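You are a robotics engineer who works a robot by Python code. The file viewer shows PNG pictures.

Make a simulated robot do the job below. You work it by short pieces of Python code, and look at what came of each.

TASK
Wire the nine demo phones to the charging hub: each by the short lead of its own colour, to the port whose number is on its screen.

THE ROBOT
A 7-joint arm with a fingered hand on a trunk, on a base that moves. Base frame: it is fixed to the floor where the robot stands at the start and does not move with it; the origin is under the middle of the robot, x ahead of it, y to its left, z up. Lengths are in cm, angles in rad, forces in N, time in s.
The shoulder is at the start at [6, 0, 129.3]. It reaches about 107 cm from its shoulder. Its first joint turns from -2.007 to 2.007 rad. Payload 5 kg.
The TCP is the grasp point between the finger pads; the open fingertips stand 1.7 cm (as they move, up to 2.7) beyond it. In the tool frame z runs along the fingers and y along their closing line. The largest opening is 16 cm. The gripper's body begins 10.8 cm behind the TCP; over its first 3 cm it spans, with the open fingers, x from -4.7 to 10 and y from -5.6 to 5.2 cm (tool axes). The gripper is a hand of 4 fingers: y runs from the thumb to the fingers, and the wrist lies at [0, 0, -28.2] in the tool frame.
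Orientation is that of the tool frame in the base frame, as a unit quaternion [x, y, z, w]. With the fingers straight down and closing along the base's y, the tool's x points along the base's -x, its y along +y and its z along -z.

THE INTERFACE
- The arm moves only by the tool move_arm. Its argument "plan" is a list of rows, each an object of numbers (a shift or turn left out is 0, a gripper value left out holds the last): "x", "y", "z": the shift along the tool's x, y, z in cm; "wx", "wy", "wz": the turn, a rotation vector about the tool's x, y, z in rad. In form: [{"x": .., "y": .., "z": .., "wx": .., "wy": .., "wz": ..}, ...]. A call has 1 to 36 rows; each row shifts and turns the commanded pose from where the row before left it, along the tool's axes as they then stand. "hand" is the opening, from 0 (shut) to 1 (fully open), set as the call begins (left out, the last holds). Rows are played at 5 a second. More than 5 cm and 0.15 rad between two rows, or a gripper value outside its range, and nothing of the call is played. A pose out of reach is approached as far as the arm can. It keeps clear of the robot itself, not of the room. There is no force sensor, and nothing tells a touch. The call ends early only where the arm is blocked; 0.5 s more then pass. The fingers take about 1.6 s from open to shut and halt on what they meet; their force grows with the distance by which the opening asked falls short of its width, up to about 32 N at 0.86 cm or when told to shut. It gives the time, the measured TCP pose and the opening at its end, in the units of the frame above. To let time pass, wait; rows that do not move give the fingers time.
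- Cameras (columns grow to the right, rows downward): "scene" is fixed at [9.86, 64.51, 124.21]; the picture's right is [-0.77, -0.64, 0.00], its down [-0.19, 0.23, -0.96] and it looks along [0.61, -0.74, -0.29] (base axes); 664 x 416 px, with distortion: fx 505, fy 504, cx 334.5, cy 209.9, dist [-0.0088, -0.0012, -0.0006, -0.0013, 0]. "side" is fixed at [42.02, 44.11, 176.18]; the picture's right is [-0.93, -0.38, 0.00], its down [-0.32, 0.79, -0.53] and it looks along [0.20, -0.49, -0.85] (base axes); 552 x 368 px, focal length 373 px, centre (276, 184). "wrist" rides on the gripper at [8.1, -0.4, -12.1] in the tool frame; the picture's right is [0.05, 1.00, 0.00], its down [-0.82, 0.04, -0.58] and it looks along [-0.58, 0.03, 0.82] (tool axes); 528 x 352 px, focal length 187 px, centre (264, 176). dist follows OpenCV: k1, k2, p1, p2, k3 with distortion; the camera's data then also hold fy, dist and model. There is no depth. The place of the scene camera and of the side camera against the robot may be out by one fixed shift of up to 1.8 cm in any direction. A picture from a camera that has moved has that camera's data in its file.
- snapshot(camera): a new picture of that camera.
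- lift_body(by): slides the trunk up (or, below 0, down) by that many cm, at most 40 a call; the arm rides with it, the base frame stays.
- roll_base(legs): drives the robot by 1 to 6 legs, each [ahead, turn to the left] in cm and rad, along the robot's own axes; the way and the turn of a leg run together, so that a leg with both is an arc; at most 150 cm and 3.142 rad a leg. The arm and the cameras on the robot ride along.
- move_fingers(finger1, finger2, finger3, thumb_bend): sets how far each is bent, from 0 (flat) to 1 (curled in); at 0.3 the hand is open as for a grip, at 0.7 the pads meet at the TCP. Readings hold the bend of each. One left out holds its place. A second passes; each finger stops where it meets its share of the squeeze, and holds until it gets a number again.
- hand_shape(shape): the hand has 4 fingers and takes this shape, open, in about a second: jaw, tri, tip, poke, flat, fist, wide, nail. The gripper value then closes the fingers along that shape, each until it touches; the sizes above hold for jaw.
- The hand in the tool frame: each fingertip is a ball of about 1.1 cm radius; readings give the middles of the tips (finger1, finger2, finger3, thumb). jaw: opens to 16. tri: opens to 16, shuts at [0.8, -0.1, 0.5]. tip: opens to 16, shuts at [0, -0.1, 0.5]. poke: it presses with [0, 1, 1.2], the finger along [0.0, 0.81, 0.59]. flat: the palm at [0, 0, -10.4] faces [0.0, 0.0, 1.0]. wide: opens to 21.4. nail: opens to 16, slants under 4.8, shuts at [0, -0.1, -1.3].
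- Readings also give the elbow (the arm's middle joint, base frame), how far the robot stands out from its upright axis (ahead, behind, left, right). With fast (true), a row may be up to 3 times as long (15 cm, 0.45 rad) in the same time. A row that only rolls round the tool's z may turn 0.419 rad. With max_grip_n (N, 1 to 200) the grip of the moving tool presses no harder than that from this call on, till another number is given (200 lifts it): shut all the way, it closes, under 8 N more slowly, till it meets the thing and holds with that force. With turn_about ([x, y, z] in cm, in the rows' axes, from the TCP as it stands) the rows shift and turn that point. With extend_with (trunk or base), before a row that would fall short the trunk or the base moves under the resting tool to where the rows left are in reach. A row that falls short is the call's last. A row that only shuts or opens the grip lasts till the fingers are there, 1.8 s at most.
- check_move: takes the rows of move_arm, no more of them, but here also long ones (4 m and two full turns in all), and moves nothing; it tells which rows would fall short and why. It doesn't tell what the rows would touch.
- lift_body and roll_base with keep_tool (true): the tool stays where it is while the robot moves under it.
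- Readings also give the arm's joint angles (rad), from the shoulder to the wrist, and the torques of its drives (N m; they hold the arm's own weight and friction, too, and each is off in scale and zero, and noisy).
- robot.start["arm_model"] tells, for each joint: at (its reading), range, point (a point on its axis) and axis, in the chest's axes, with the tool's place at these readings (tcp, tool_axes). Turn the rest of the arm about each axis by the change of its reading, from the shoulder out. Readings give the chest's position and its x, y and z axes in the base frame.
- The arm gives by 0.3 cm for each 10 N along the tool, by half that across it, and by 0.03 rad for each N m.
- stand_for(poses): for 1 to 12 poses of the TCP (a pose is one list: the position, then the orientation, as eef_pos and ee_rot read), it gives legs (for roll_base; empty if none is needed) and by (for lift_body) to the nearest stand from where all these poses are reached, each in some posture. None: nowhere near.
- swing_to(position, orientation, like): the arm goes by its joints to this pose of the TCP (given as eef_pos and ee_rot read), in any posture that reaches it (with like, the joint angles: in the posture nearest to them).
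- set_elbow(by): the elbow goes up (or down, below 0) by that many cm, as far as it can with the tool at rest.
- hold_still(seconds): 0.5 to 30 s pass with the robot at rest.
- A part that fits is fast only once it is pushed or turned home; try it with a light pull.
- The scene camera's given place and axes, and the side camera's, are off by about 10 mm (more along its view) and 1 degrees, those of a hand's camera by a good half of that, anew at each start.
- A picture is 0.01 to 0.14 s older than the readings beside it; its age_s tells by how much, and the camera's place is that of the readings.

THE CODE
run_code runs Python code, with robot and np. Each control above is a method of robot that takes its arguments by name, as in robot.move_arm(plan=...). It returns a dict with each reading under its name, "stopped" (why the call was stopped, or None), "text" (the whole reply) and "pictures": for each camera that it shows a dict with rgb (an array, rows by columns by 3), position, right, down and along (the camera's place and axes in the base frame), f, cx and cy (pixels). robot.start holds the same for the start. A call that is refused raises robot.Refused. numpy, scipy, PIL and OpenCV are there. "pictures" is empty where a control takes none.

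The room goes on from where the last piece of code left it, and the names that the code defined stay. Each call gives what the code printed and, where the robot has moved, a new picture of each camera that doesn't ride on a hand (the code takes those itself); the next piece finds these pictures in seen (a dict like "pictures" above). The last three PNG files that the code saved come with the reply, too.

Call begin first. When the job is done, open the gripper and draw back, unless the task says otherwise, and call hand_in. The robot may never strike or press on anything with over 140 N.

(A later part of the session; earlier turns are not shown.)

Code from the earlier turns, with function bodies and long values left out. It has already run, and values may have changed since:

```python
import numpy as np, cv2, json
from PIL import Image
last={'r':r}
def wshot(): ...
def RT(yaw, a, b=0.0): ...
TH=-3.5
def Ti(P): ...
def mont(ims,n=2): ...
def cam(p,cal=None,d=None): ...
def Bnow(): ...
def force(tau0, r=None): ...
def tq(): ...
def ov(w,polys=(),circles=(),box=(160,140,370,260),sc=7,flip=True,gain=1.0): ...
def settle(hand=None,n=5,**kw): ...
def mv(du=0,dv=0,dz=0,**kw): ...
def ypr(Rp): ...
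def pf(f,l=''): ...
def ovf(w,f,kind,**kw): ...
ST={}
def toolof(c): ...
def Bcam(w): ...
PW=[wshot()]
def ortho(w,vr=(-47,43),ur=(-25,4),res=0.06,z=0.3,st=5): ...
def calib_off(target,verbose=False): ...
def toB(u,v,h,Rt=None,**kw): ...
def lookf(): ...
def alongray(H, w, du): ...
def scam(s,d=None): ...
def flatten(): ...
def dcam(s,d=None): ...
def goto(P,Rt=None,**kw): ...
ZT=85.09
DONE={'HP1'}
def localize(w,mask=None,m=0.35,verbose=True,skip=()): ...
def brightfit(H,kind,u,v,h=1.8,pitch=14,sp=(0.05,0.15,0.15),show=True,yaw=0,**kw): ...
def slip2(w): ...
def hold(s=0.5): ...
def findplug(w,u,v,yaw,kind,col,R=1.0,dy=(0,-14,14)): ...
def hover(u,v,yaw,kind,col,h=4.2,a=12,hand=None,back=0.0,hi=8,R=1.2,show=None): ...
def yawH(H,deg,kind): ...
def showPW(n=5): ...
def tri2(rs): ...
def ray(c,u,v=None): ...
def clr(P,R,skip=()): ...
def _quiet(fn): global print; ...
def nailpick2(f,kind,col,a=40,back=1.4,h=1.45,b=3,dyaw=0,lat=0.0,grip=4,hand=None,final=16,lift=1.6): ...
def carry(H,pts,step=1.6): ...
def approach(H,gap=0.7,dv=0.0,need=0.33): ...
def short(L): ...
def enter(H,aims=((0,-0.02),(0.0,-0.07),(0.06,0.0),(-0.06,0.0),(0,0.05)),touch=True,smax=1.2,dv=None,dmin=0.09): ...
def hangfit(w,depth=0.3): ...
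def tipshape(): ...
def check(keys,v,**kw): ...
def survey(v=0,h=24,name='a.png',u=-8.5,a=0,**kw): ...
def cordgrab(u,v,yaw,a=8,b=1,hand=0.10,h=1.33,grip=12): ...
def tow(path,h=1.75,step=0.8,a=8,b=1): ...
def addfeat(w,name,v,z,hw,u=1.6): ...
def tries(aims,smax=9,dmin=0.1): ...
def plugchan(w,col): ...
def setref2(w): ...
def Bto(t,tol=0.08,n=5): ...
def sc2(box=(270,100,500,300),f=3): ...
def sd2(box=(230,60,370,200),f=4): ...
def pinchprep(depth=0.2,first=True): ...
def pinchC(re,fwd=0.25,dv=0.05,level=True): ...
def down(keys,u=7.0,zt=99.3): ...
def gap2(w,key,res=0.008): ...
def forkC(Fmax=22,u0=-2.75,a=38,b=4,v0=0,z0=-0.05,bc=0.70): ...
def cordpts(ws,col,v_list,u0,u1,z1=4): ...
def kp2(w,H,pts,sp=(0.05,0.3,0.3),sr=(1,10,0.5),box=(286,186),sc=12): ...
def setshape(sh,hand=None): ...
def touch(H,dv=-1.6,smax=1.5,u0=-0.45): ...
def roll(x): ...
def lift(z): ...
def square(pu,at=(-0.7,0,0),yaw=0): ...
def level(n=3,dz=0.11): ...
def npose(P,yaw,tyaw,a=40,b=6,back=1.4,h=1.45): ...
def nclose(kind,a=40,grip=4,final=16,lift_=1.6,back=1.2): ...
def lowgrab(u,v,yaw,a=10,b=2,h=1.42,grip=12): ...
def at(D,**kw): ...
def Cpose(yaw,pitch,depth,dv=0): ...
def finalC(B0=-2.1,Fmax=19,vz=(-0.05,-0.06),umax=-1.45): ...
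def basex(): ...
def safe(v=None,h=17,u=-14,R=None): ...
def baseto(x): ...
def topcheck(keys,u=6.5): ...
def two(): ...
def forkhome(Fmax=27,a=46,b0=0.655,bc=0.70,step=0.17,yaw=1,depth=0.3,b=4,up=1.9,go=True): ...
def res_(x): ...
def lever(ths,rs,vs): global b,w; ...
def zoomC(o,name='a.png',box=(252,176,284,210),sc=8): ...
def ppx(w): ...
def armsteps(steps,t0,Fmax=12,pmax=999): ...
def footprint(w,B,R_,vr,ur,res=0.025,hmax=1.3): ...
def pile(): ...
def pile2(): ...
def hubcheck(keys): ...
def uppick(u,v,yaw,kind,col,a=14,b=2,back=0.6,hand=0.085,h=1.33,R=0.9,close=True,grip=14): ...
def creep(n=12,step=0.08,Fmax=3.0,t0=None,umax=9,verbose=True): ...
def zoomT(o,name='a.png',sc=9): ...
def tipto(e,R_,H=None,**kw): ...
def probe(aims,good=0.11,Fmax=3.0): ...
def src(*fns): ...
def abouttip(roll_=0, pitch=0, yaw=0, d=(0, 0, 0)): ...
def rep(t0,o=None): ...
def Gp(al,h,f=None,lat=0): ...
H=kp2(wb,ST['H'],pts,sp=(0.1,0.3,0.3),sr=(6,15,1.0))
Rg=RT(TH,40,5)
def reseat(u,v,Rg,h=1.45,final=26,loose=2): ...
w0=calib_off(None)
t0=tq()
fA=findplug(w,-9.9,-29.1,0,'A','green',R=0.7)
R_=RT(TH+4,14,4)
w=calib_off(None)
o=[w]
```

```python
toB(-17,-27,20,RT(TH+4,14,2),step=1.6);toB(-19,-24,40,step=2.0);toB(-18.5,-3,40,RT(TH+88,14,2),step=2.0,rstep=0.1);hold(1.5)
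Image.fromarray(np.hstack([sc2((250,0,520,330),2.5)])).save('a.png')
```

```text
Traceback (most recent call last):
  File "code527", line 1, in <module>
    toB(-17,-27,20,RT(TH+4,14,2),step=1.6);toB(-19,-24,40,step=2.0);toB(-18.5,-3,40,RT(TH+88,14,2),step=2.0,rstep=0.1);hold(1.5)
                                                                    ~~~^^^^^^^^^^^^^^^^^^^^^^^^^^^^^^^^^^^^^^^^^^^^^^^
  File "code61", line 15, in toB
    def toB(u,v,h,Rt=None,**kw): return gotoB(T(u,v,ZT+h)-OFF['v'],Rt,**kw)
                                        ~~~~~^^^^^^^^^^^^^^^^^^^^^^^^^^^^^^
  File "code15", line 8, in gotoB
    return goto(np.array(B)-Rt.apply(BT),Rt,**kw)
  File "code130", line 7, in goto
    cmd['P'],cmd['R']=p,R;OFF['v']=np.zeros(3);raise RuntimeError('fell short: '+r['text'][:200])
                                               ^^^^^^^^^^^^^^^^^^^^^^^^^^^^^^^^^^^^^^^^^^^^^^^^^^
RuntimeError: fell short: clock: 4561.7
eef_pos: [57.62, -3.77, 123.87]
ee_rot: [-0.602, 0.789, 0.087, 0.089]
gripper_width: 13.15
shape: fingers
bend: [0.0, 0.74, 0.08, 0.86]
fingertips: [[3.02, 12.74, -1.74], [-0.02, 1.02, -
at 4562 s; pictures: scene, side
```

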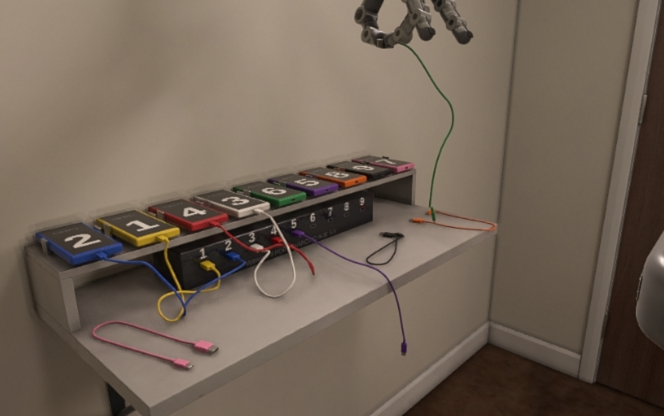

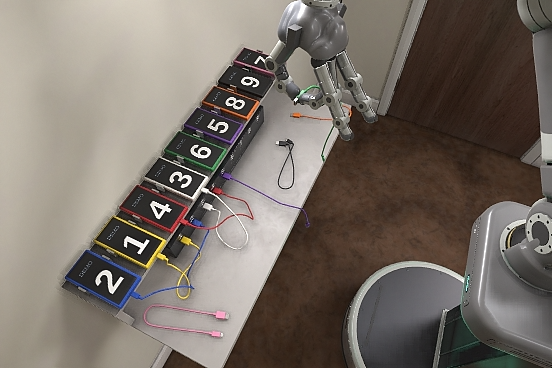

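```python
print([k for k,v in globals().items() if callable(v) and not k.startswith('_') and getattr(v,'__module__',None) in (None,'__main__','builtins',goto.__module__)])
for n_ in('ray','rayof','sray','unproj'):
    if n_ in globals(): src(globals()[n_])
print(Ti(Bnow()).round(1),np.round(last['r']['joint angles'],2))
```

```text
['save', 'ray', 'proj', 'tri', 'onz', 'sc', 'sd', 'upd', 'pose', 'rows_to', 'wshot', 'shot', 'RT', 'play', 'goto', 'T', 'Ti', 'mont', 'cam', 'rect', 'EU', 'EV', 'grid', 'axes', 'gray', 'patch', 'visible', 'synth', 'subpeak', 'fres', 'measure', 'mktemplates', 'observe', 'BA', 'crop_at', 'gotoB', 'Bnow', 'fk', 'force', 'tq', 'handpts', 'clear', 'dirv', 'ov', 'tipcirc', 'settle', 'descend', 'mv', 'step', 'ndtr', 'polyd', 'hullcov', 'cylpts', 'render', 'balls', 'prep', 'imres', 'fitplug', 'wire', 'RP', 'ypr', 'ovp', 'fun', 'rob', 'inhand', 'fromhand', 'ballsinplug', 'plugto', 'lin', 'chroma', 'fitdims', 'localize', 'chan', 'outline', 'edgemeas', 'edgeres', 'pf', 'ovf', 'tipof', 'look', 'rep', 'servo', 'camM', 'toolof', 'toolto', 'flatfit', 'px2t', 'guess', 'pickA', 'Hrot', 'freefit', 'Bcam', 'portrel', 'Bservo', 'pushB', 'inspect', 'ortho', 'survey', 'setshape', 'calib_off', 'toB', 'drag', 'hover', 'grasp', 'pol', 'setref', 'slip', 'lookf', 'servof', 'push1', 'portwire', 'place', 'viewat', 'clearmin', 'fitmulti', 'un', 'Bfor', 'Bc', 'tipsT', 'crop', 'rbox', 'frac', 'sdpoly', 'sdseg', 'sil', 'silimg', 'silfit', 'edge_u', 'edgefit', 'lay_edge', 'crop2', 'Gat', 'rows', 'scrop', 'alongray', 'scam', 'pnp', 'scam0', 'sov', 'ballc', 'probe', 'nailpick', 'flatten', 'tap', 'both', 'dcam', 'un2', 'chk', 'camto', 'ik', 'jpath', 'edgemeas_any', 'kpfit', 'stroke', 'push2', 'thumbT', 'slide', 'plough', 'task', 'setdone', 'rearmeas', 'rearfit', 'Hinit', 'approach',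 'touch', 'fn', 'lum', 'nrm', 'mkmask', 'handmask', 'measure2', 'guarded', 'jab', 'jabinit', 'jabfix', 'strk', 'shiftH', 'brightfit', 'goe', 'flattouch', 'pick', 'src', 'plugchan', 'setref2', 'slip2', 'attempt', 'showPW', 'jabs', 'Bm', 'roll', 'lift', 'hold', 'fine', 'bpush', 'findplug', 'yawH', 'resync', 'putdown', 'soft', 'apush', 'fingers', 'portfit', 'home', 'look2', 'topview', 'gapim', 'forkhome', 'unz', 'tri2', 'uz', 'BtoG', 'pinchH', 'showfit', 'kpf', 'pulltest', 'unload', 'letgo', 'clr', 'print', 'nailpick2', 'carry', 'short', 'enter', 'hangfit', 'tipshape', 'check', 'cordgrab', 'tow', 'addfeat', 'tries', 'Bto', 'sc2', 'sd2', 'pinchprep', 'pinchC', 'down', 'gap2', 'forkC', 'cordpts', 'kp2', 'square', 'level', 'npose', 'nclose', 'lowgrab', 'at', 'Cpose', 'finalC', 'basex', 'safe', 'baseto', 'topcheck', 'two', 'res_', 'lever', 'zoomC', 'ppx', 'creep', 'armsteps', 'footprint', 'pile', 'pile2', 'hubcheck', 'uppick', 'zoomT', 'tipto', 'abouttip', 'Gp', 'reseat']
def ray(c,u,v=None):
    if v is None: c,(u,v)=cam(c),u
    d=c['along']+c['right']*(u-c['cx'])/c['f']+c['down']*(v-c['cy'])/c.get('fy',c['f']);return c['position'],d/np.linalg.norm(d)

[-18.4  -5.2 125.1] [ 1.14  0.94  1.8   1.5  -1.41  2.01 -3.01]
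at 4562 s; pictures: none, as the robot has not moved
```

```python
def fixtri(ps,pd):
    s=robot.snapshot(camera='scene')['pictures']['scene'];d=robot.snapshot(camera='side')['pictures']['side']
    return tri2([ray(scam(s),*ps),ray(dcam(d),*pd)])
print(fixtri((433.5,221),(322.5,161)).round(1),fixtri((453,115),(345,128)).round(1))
Image.fromarray(np.hstack([sc2((380,20,500,240),3)[:660],cv2.resize(sd2((280,70,380,180),6),(600,660))])).save('a.png')
```

```text
[-22.3 -15.4   8.3] [-26.9 -11.7  28.3]
at 4564 s; pictures: a.png
```

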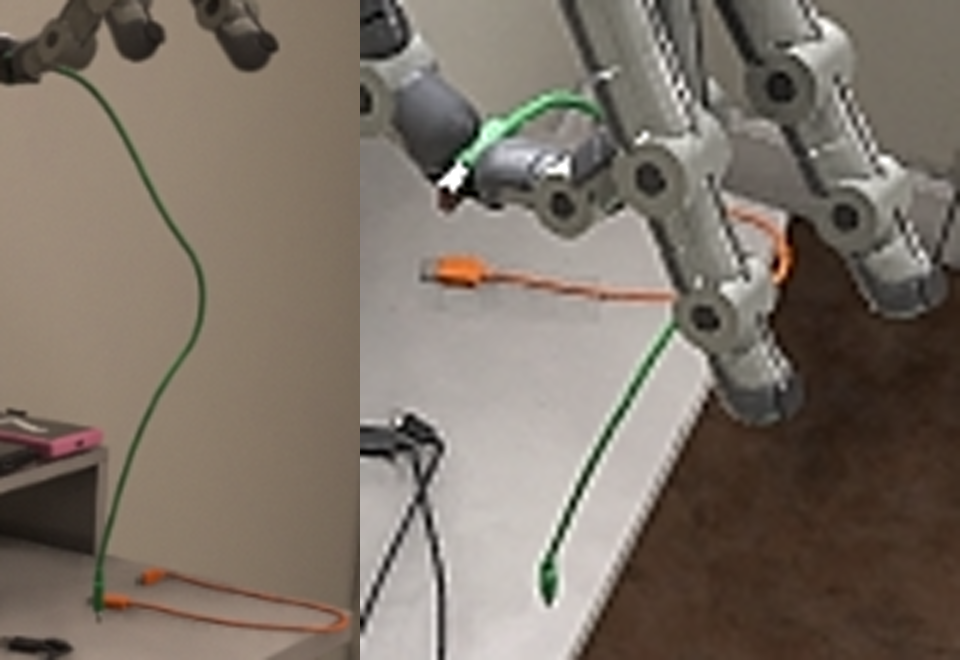

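```python
toB(-14,4,40,RT(TH+75,14,2),step=1.5);hold(1.0);toB(-14,4,31.5,step=1.0);ims=[sc2((160,120,460,380),2)]
toB(-15,11,27,RT(TH+80,14,2),step=1.2);toB(-16.5,18,21,RT(TH+85,14,2),step=1.2);ims.append(sc2((160,120,460,380),2))
toB(-17.5,23,13,RT(TH+88,14,2),step=1.2);toB(-18,24,5,step=1.2);ims.append(sc2((160,120,460,380),2))
Image.fromarray(np.hstack(ims)).save('a.png')
```

```text
at 4577 s; pictures: scene, side, a.png
```

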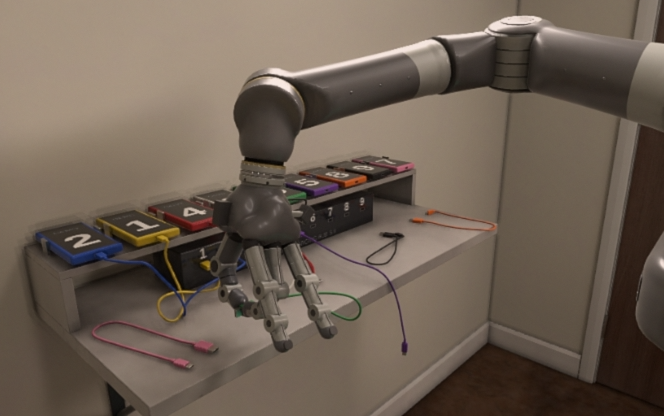

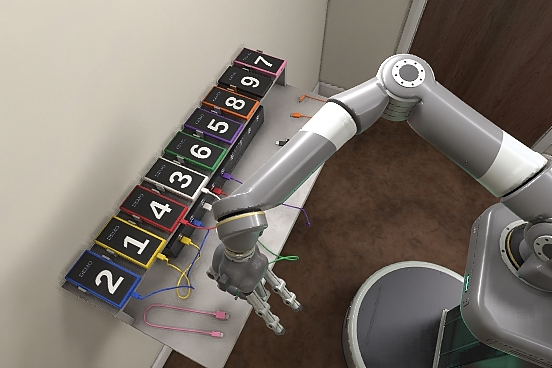

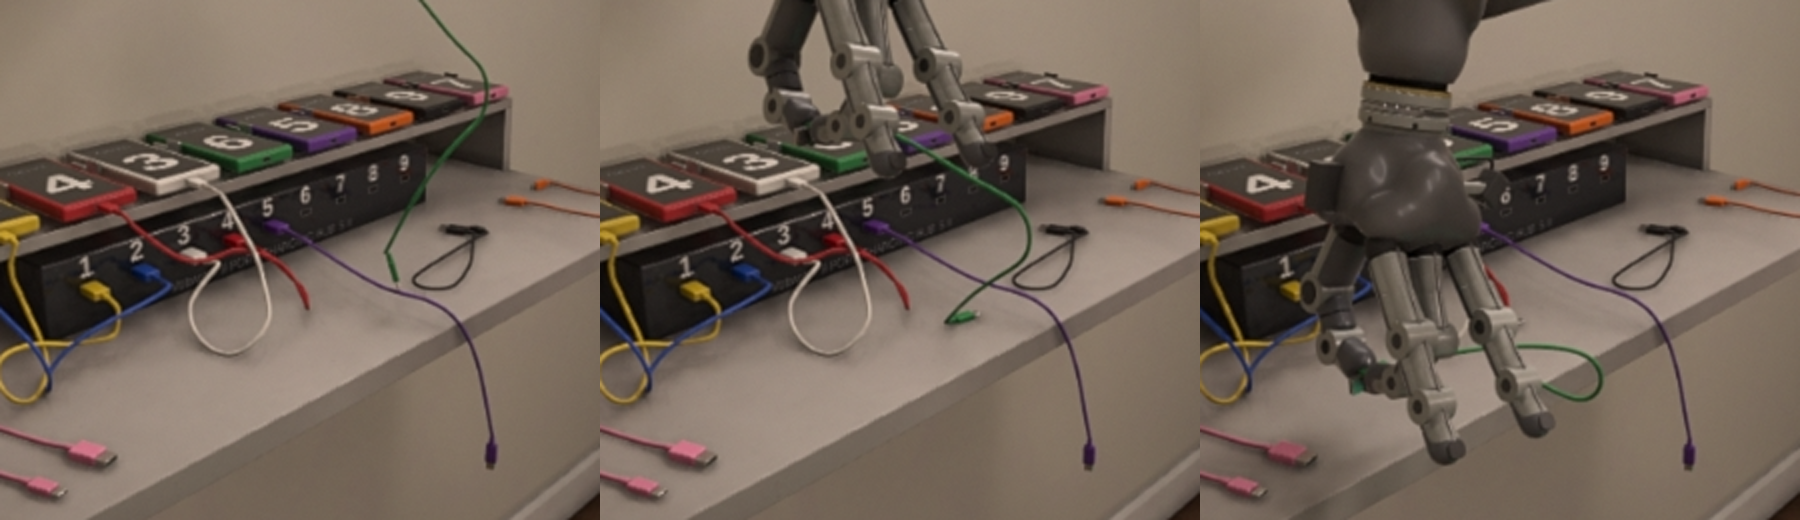

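```python
w=wshot();localize(w,skip=DONE)
Image.fromarray(cv2.resize(w['rgb'][::-1,::-1],None,fx=2,fy=2,interpolation=cv2.INTER_CUBIC)).save('a.png')
Image.fromarray(np.hstack([sc2((220,260,380,360),4),sd2((215,225,315,325),4)])).save('z1.png')
```

```text
no features
at 4580 s; pictures: a.png, z1.png
```

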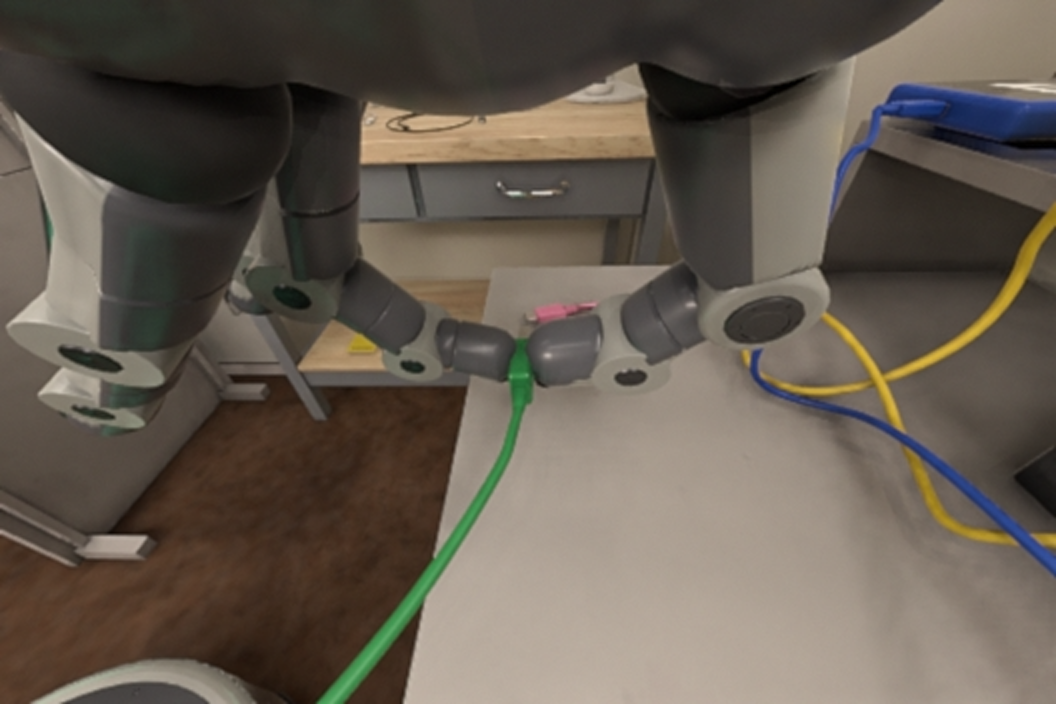

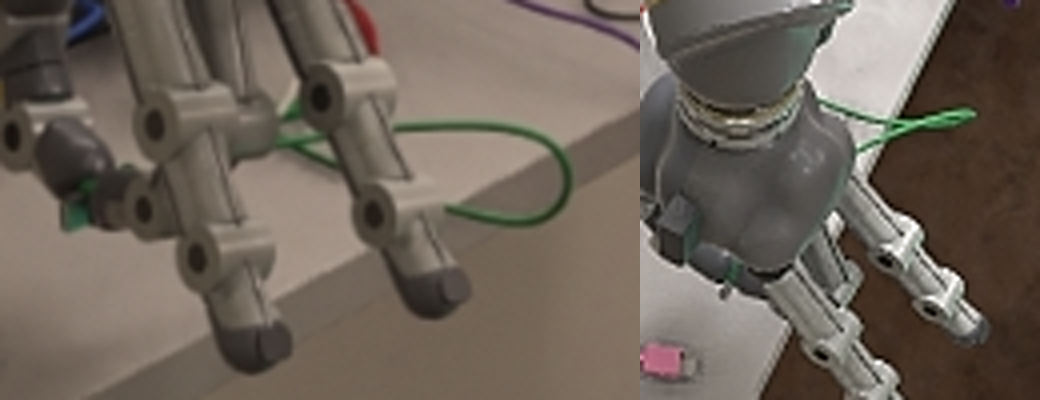

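```python
toB(-15.5,23.5,3,RT(TH+76,14,2),step=1.0);toB(-15.5,23.5,1.55,step=0.6,check=False,pad=1);settle(0.2,max_grip_n=32);flatten();o=[wshot()];mv(0,0,4,step=1);hold(1.0)
toB(-14,22,9,RT(TH+60,0),step=1.5);hold();w=calib_off(None)
Image.fromarray(ortho(w,vr=(4,36),ur=(-28,-4),res=0.035,st=2)).save('a.png')
Image.fromarray(np.hstack([sc2((200,260,380,360),4),sd2((215,225,315,325),4)])).save('z1.png')
```

```text
idle [2.99, 12.49, -1.53] [-3.05, 11.91, -1.01]
at 4594 s; pictures: scene, side, a.png, z1.png
```

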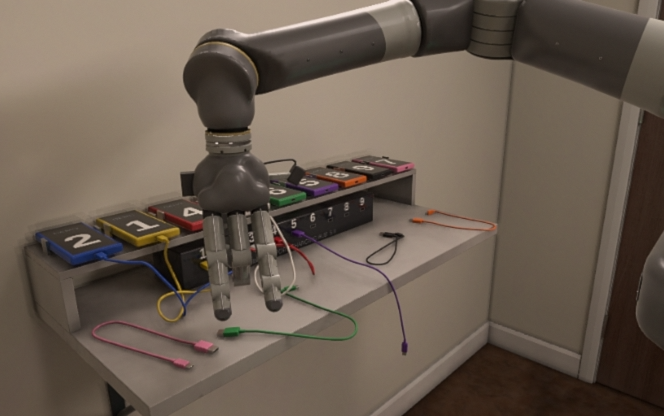

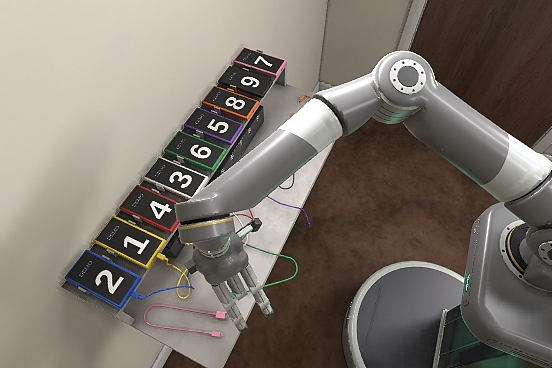

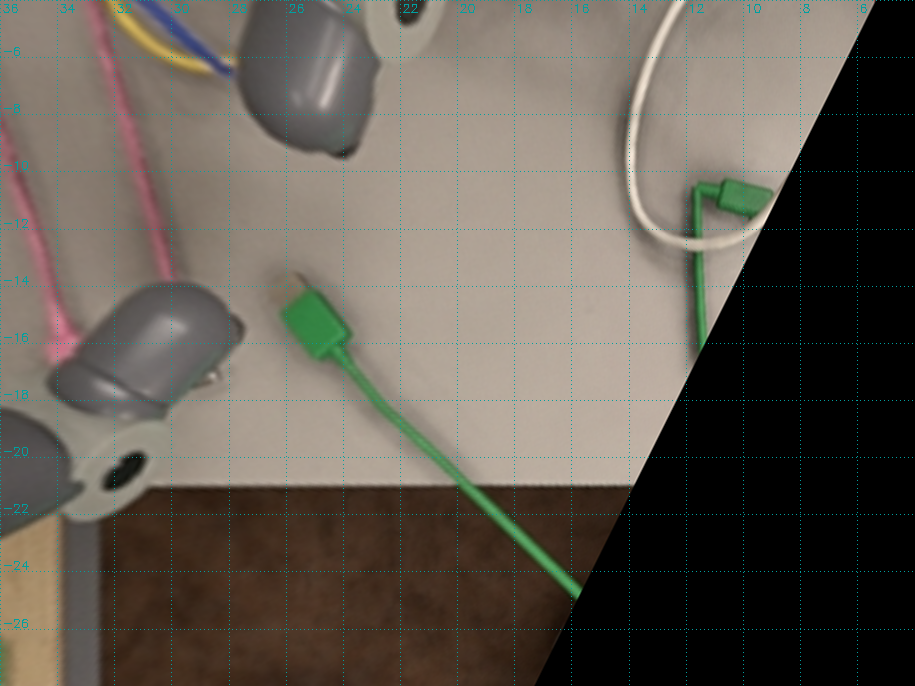

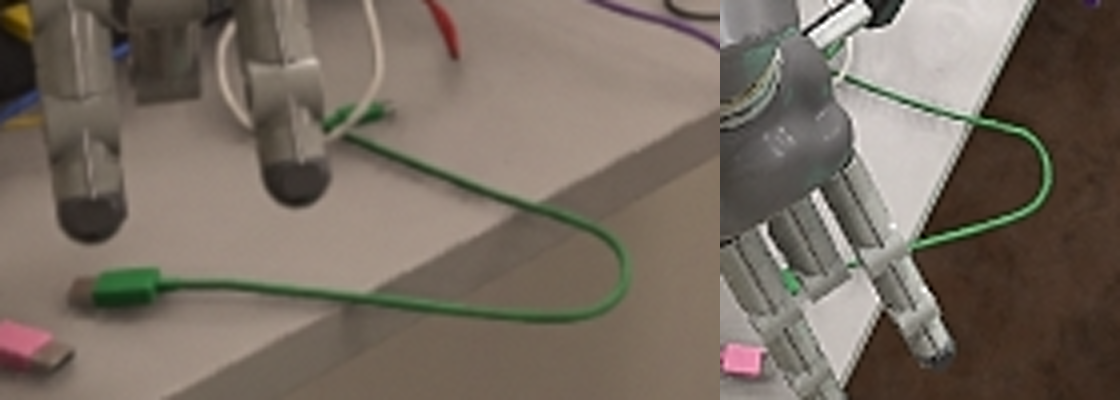

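```python
w,f=hover(-15.3,24.9,35,'A','green',hand=0.1,show=True);flatten()
H=nailpick2(f,'A','green',a=40,back=1.4,h=1.45,b=3,hand=0.1,final=26);ST['H']=H
```

```text
hover [-15.49  25.07  85.47] [39.24 -0.    0.  ] rms 0.26 n 59 dx [ 0.    0.   -0.    0.    0.   -0.01]
  idle [2.98, 12.33, -1.37] [-3.06, 12.55, -1.54]
  err [-0.1  -0.09 -0.7 ] k 1 Fz 1 n 54 0.52
  err [-0.05 -0.05 -0.17] k 1 Fz 0 n 40 0.33
  err [ 0.08 -0.02  0.05] k 1 Fz 0 n 46 0.46
  idle [3.03, 12.58, -1.62] [-3.04, 12.7, -1.56]
  gap 1.46 [ 0.07  1.33 -1.09] [ 0.08 -1.73 -1.3 ]
at 4618 s; pictures: scene, side, z2.png, a.png
```

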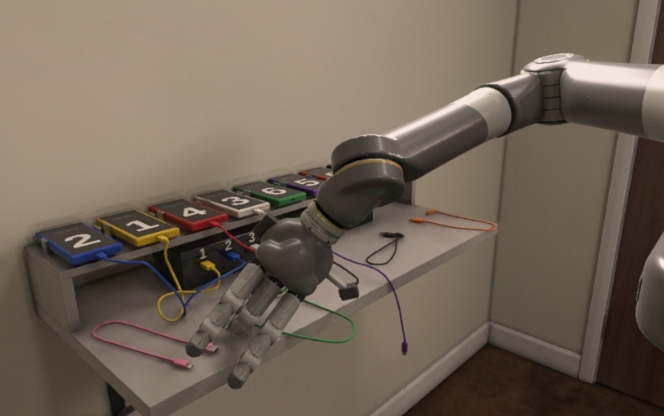

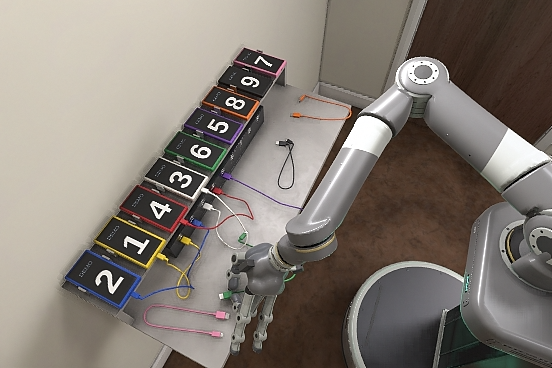

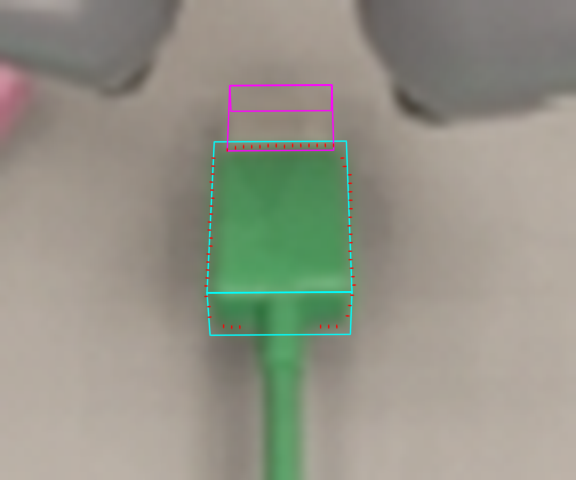

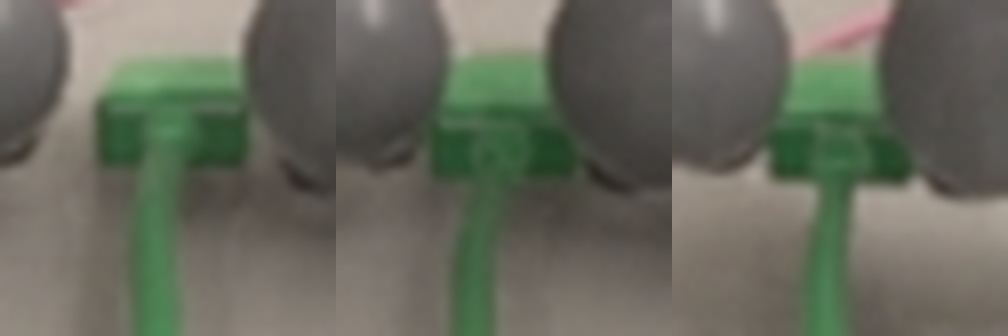

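```python
ims=[]
carry(H,[(-18,24,7,38),(-23,22,11,35)],step=1.0);ims.append(sc2((200,180,420,400),2.5))
carry(H,[(-25,18,20,25)],step=1.0);ims.append(sc2((200,180,420,400),2.5))
carry(H,[(-24,14,30,15)],step=1.0);ims.append(sc2((200,180,420,400),2.5))
Image.fromarray(np.hstack(ims)).save('a.png')
```

```text
at 4627 s; pictures: scene, side, a.png
```

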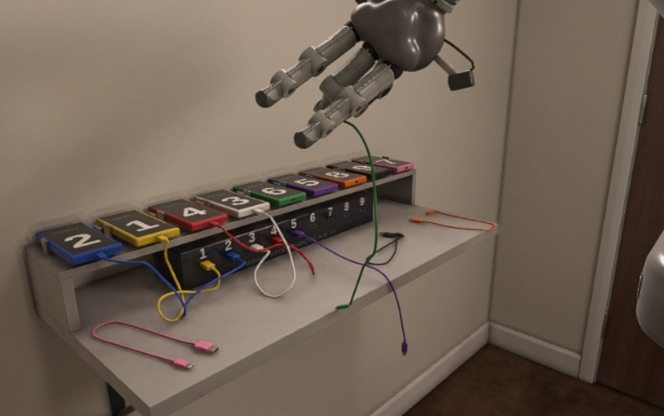

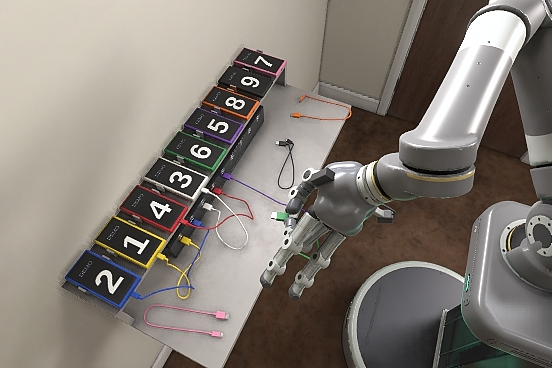

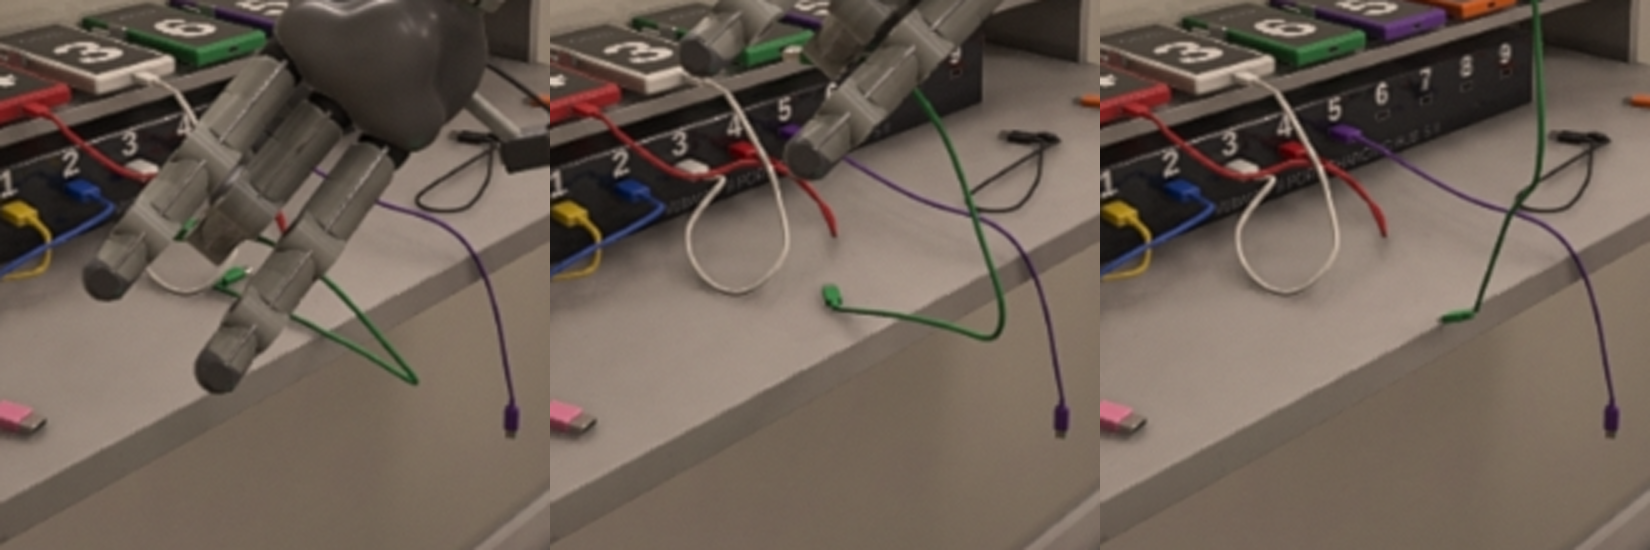

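```python
carry(H,[(-23,12,38,5),(-22,-7.5,38,0)],step=1.5);hold(1.0);carry(H,[(-21,-7.5,19,0)],step=1.5);hold(1.0);i1=sc2((300,150,520,400),3)
carry(H,[(-15,-7.5,11,0),(-10,-7.7,6,0)],step=1.2)
H=brightfit(H,'A',-7.5,-7.7,h=3.0,pitch=12,sp=(0.05,0.2,0.15),sr=(5,4,6));wb=ST['wb'];ST['H']=H
Image.fromarray(np.hstack([i1,sc2((300,150,520,400),3)])).save('a.png')
```

```text
edges {'left': (0.08, 4), 'right': (1.11, 1), 'botL': (0.03, 3), 'botR': (-0.0, 3), 'rearR': (0.81, 2), 'tip': (0.0, 6)}
 [-7.4  -7.9  87.88] [ -0.07 -11.52   1.17] rms 0.39 n 19 dx [ 0.   -0.06 -0.02  0.85 -0.18 -0.52]
at 4646 s; pictures: scene, side, z1.png, a.png
```

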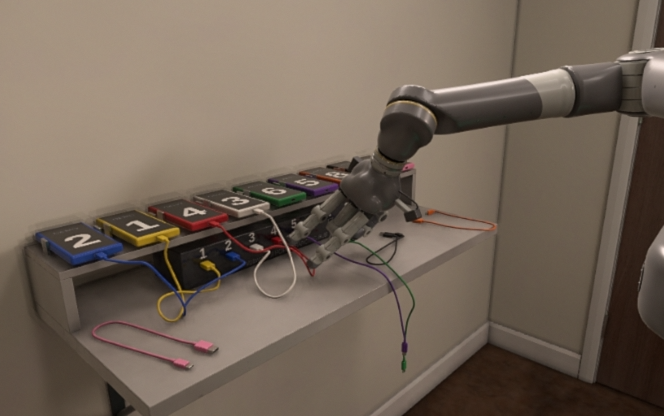

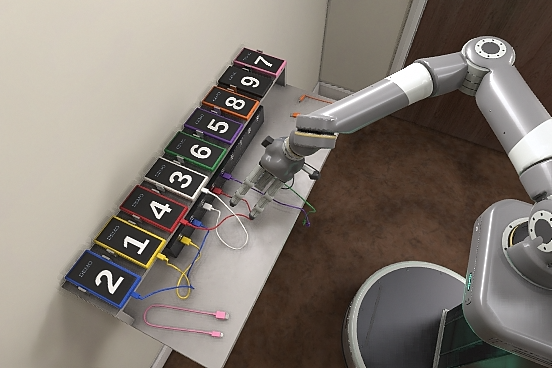

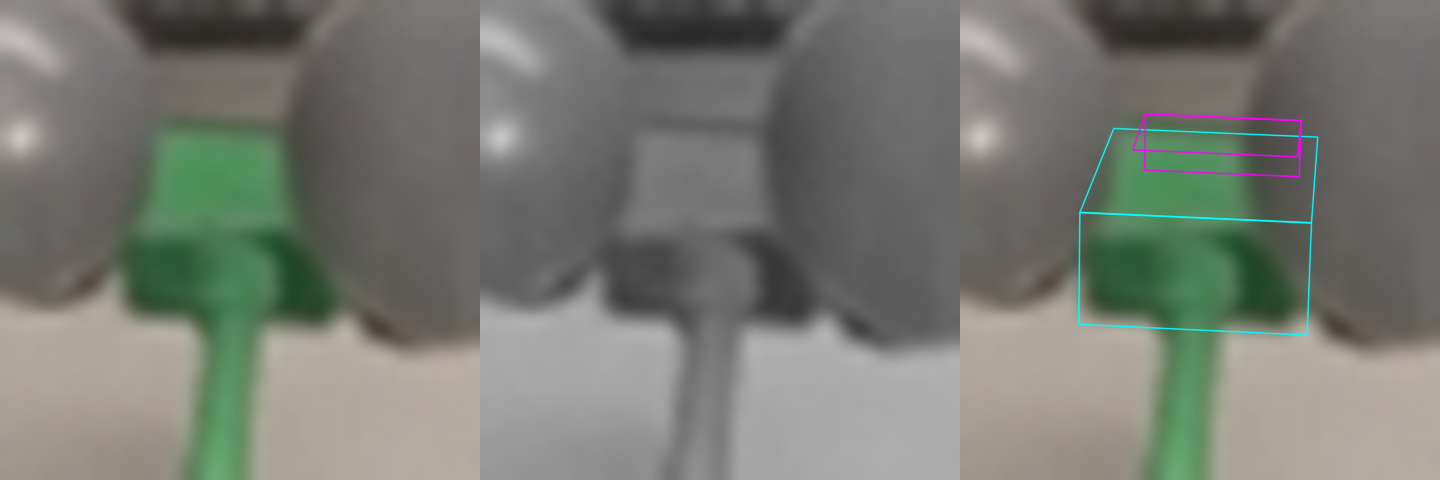

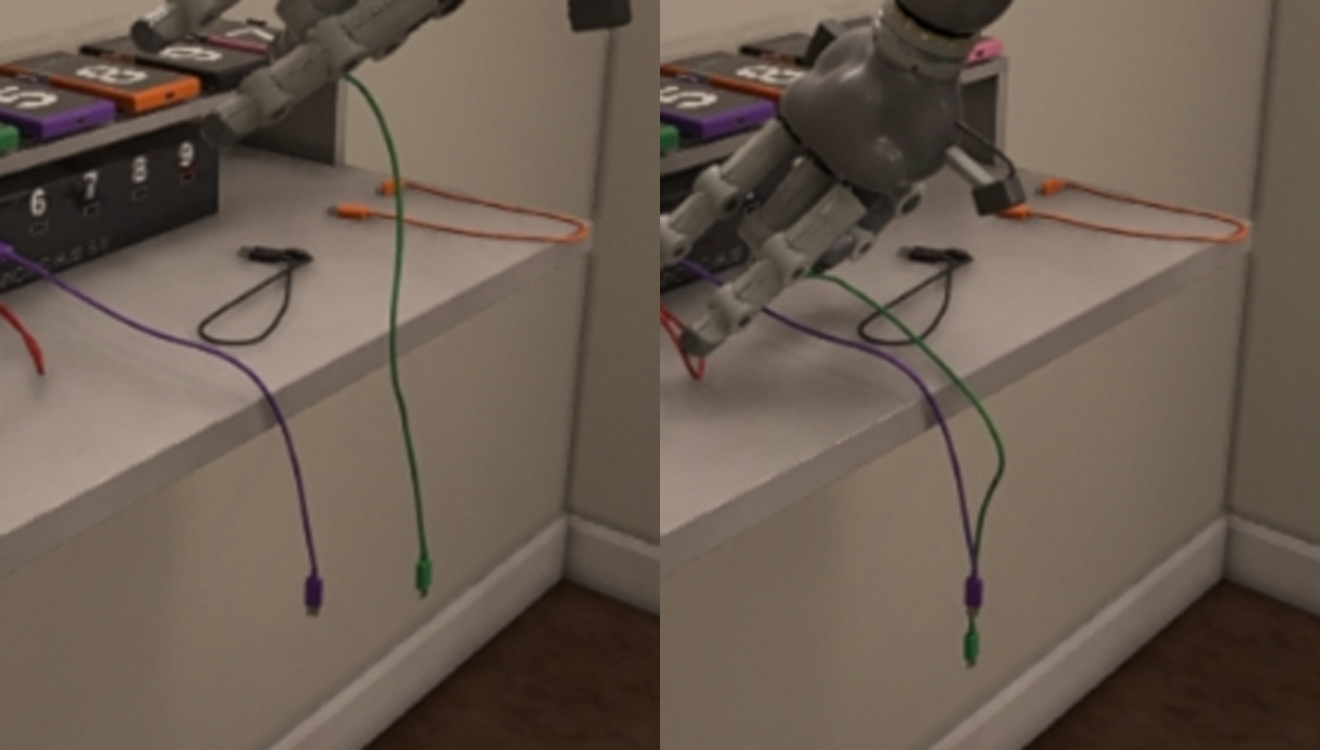

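```python
H=alongray(yawH(H,0.6,'A'),wb,0.11);ST['H']=H
why,d0=touch(H);print(why,d0)
if why=='stall':
    ST['H']=H=alongray(H,wb,-d0);square(1,yaw=0.8)
    print(tries([(0,-0.04),(0.0,0.03),(0.06,-0.04),(-0.06,-0.04)],smax=1.5,dmin=0.05))
```

```text
tool b,a,yaw [ 0.1 39.8 -0.1] pitch 0 {'hub/f3': 0.13, 'plug HP5/f2': 0.33}
  at [-0.83 -1.55  0.26] 5 [0.4 0.2 0.5]
  fine M [-0.44 -1.62  0.  ]
  flat stall -0.33 -0.27 -0.18 -0.13 -0.13 -0.12 | v,z -1.61 -0.00 -> -1.58 0.03 | slip -0.2 -0.0
   {}
stall -0.12335308830262326
  sq [-0.76 -0.25 -0.08] [ 0.7  0.8 -0.1] {'hub/f3': 0.42, 'plug HP5/f2': 0.46}
  fine Mmmmm [-0.25 -0.04 -0.05]
  port stall -0.09 -0.02 0.06 0.06 0.06 0.06 | v,z 0.01 -0.07 -> 0.03 0.00 | slip -0.2 -0.0
in
at 4666 s; pictures: scene, side, a.png
```

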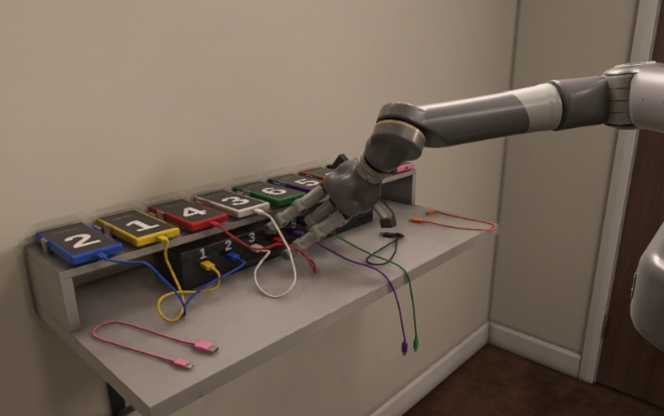

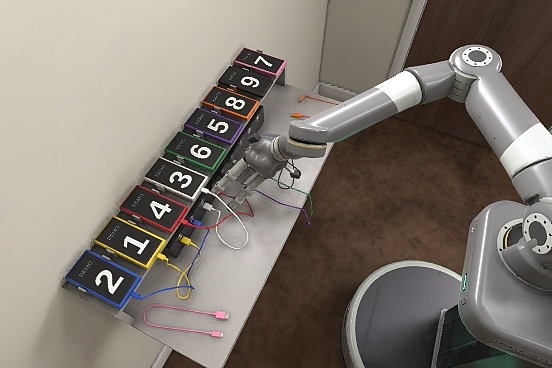

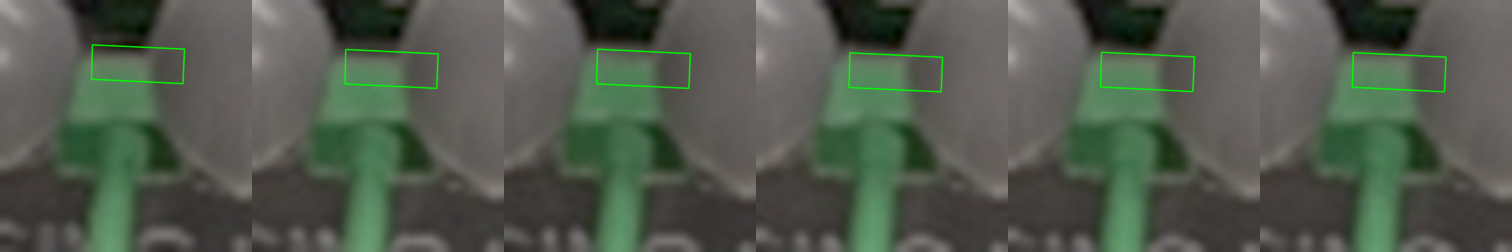

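```python
def wiggle(t0,moves,Fload=5,good=0.16,o=None,verbose=True):
    # moves: list of (roll,pitch,yaw,dv,dz); keeps about Fload on the tip
    w,e=lookf();F=force(t0);S=''
    for m in moves:
        du=np.clip((Fload-F[0])*0.02,-0.04,0.06)
        abouttip(m[0],m[1],m[2],d=(du,m[3],m[4]));w,e=lookf();F=force(t0);S+='%s->[%.2f %.2f %.2f|%.0f %.0f %.0f] '%(m,*e,*F)+'\n'
        if o is not None: o.append(w)
        if e[0]>good: break
    if verbose: print(S,np.round(ypr(ST['f'][1]),1))
    return e,F
t0=ST['t0'];o=[];setref2(ST['w'])
e,F=wiggle(t0,[(0,0,0,0,0),(0,0,0,0,0.05),(0,0,0,0,0.05),(0,0,0,0,-0.1),(0,0,0,0,-0.06),(0,0,0,0,0.06),(1,0,0,0,0),(1,0,0,0,0),(-2,0,0,0,0),(-1,0,0,0,0),(-1,0,0,0,0),(2,0,0,0,0)],o=o)
print(slip2(o[-1]));PW[:]=o;showPW(6)
```

```text
(0, 0, 0, 0, 0)->[0.07 0.03 -0.00|-0 -1 0] 
(0, 0, 0, 0, 0.05)->[0.06 0.03 -0.00|3 1 -1] 
(0, 0, 0, 0, 0.05)->[0.06 0.04 0.03|6 1 -0] 
(0, 0, 0, 0, -0.1)->[0.07 0.04 0.06|4 2 -0] 
(0, 0, 0, 0, -0.06)->[0.08 0.05 -0.01|2 1 -0] 
(0, 0, 0, 0, 0.06)->[0.07 0.06 -0.02|4 0 -1] 
(1, 0, 0, 0, 0)->[0.08 0.05 0.01|8 2 -1] 
(1, 0, 0, 0, 0)->[0.07 0.07 0.01|5 2 -0] 
(-2, 0, 0, 0, 0)->[0.10 0.06 -0.01|8 1 -1] 
(-1, 0, 0, 0, 0)->[0.09 0.04 0.01|3 0 0] 
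(-1, 0, 0, 0, 0)->[0.08 0.05 -0.07|7 1 -2] 
(2, 0, 0, 0, 0)->[0.10 0.07 0.08|5 0 0] 
 [ 0.5  0.8 -0.3]
[-1.    0.05 -0.  ]
at 4671 s; pictures: scene, side, a.png
```

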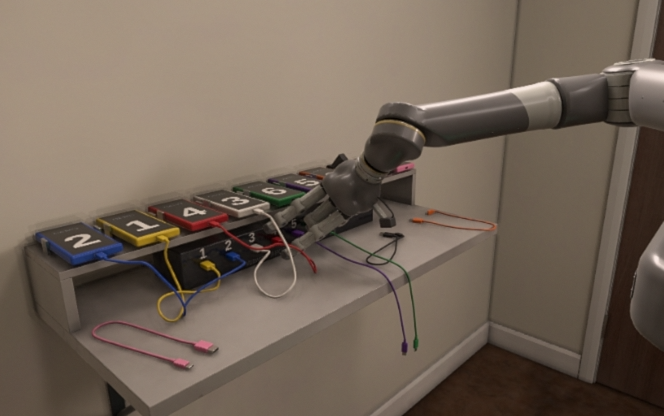

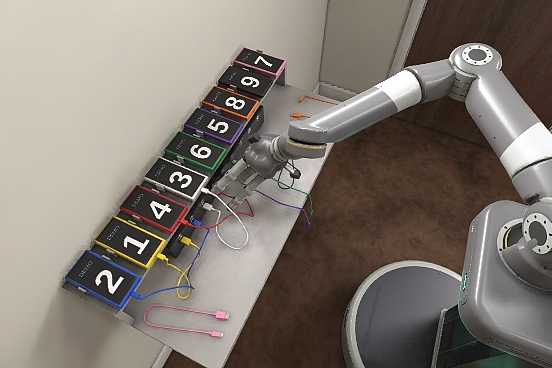

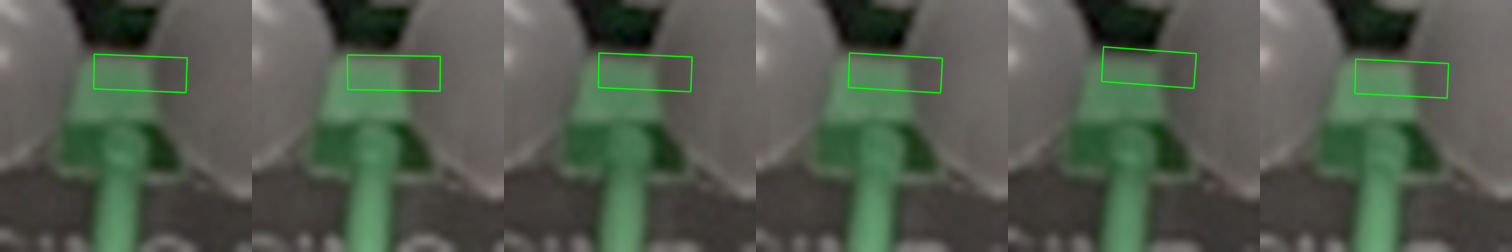

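```python
o=[]
e,F=wiggle(t0,[(-0.3,0,0,-0.05,-0.03),(0,0,0,-0.05,0),(0,0,0,-0.05,0),(0,0,0,-0.05,0),(0,0,0,-0.05,0)],Fload=8,o=o,good=0.2)
print(slip2(o[-1]));PW[:]=o;showPW(6)
```

```text
(-0.3, 0, 0, -0.05, -0.03)->[0.08 0.07 0.07|7 -0 -0] 
(0, 0, 0, -0.05, 0)->[0.09 0.03 0.05|5 -1 -1] 
(0, 0, 0, -0.05, 0)->[0.09 0.03 0.03|6 -2 -0] 
(0, 0, 0, -0.05, 0)->[0.09 0.01 0.05|7 -0 -0] 
(0, 0, 0, -0.05, 0)->[0.10 -0.05 0.00|6 -2 -1] 
 [ 0.9  0.9 -0.2]
[ 0.2 -0.  -0.1]
at 4673 s; pictures: scene, side, a.png
```

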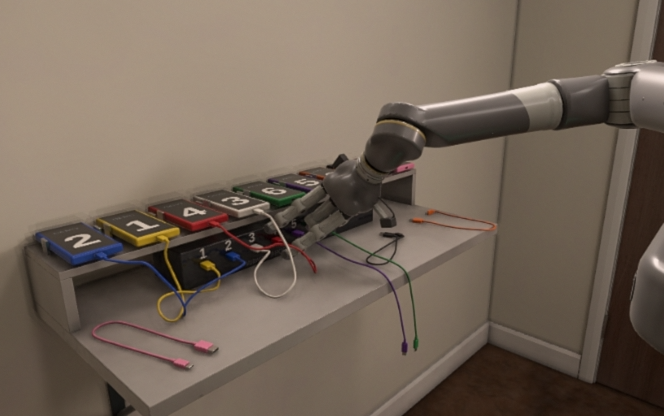

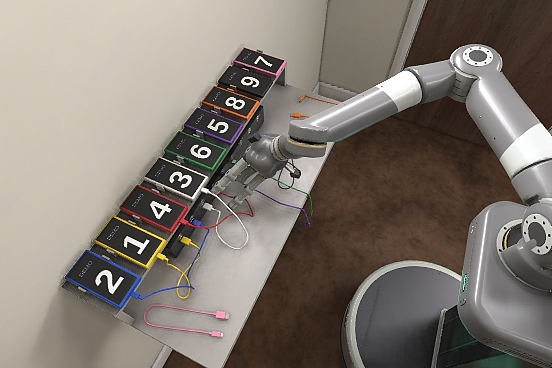

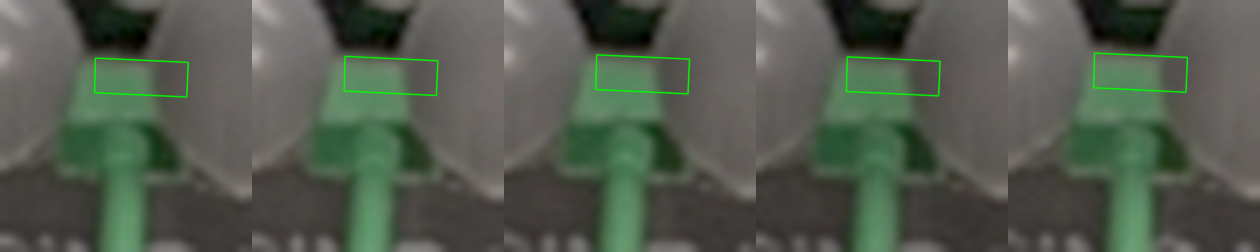

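```python
o=[]
e,F=wiggle(t0,[(0,0,0,0.08,0.05),(0,0,0,0,0.05),(0,0,0,0,0.05),(0,0,0,0,0.05),(0,0,0,0,0.05),(0,0,0,0,0.05)],Fload=6,o=o,good=0.2)
print(slip2(o[-1]));PW[:]=o;showPW(6);p,R=toolof(cam(o[-1]));print(clr(p,R))
Image.fromarray(cv2.resize(o[-1]['rgb'][::-1,::-1][90:260,20:400],None,fx=3.5,fy=3.5,interpolation=cv2.INTER_CUBIC)).save('z1.png')
```

```text
(0, 0, 0, 0.08, 0.05)->[0.12 -0.06 0.02|7 -2 -0] 
(0, 0, 0, 0, 0.05)->[0.11 -0.05 0.05|5 -3 -1] 
(0, 0, 0, 0, 0.05)->[0.10 -0.08 0.13|6 -1 -0] 
(0, 0, 0, 0, 0.05)->[0.13 -0.08 0.14|7 -1 -0] 
(0, 0, 0, 0, 0.05)->[0.14 -0.09 0.16|6 -1 1] 
(0, 0, 0, 0, 0.05)->[0.15 -0.09 0.17|8 -1 0] 
 [ 1.   0.9 -0.5]
[-1.5  -0.05 -0.25]
{'hub/f3': 0.72, 'shelf/f3': 1.33, 'plug HP5/f2': 0.68}
at 4676 s; pictures: scene, side, a.png, z1.png
```

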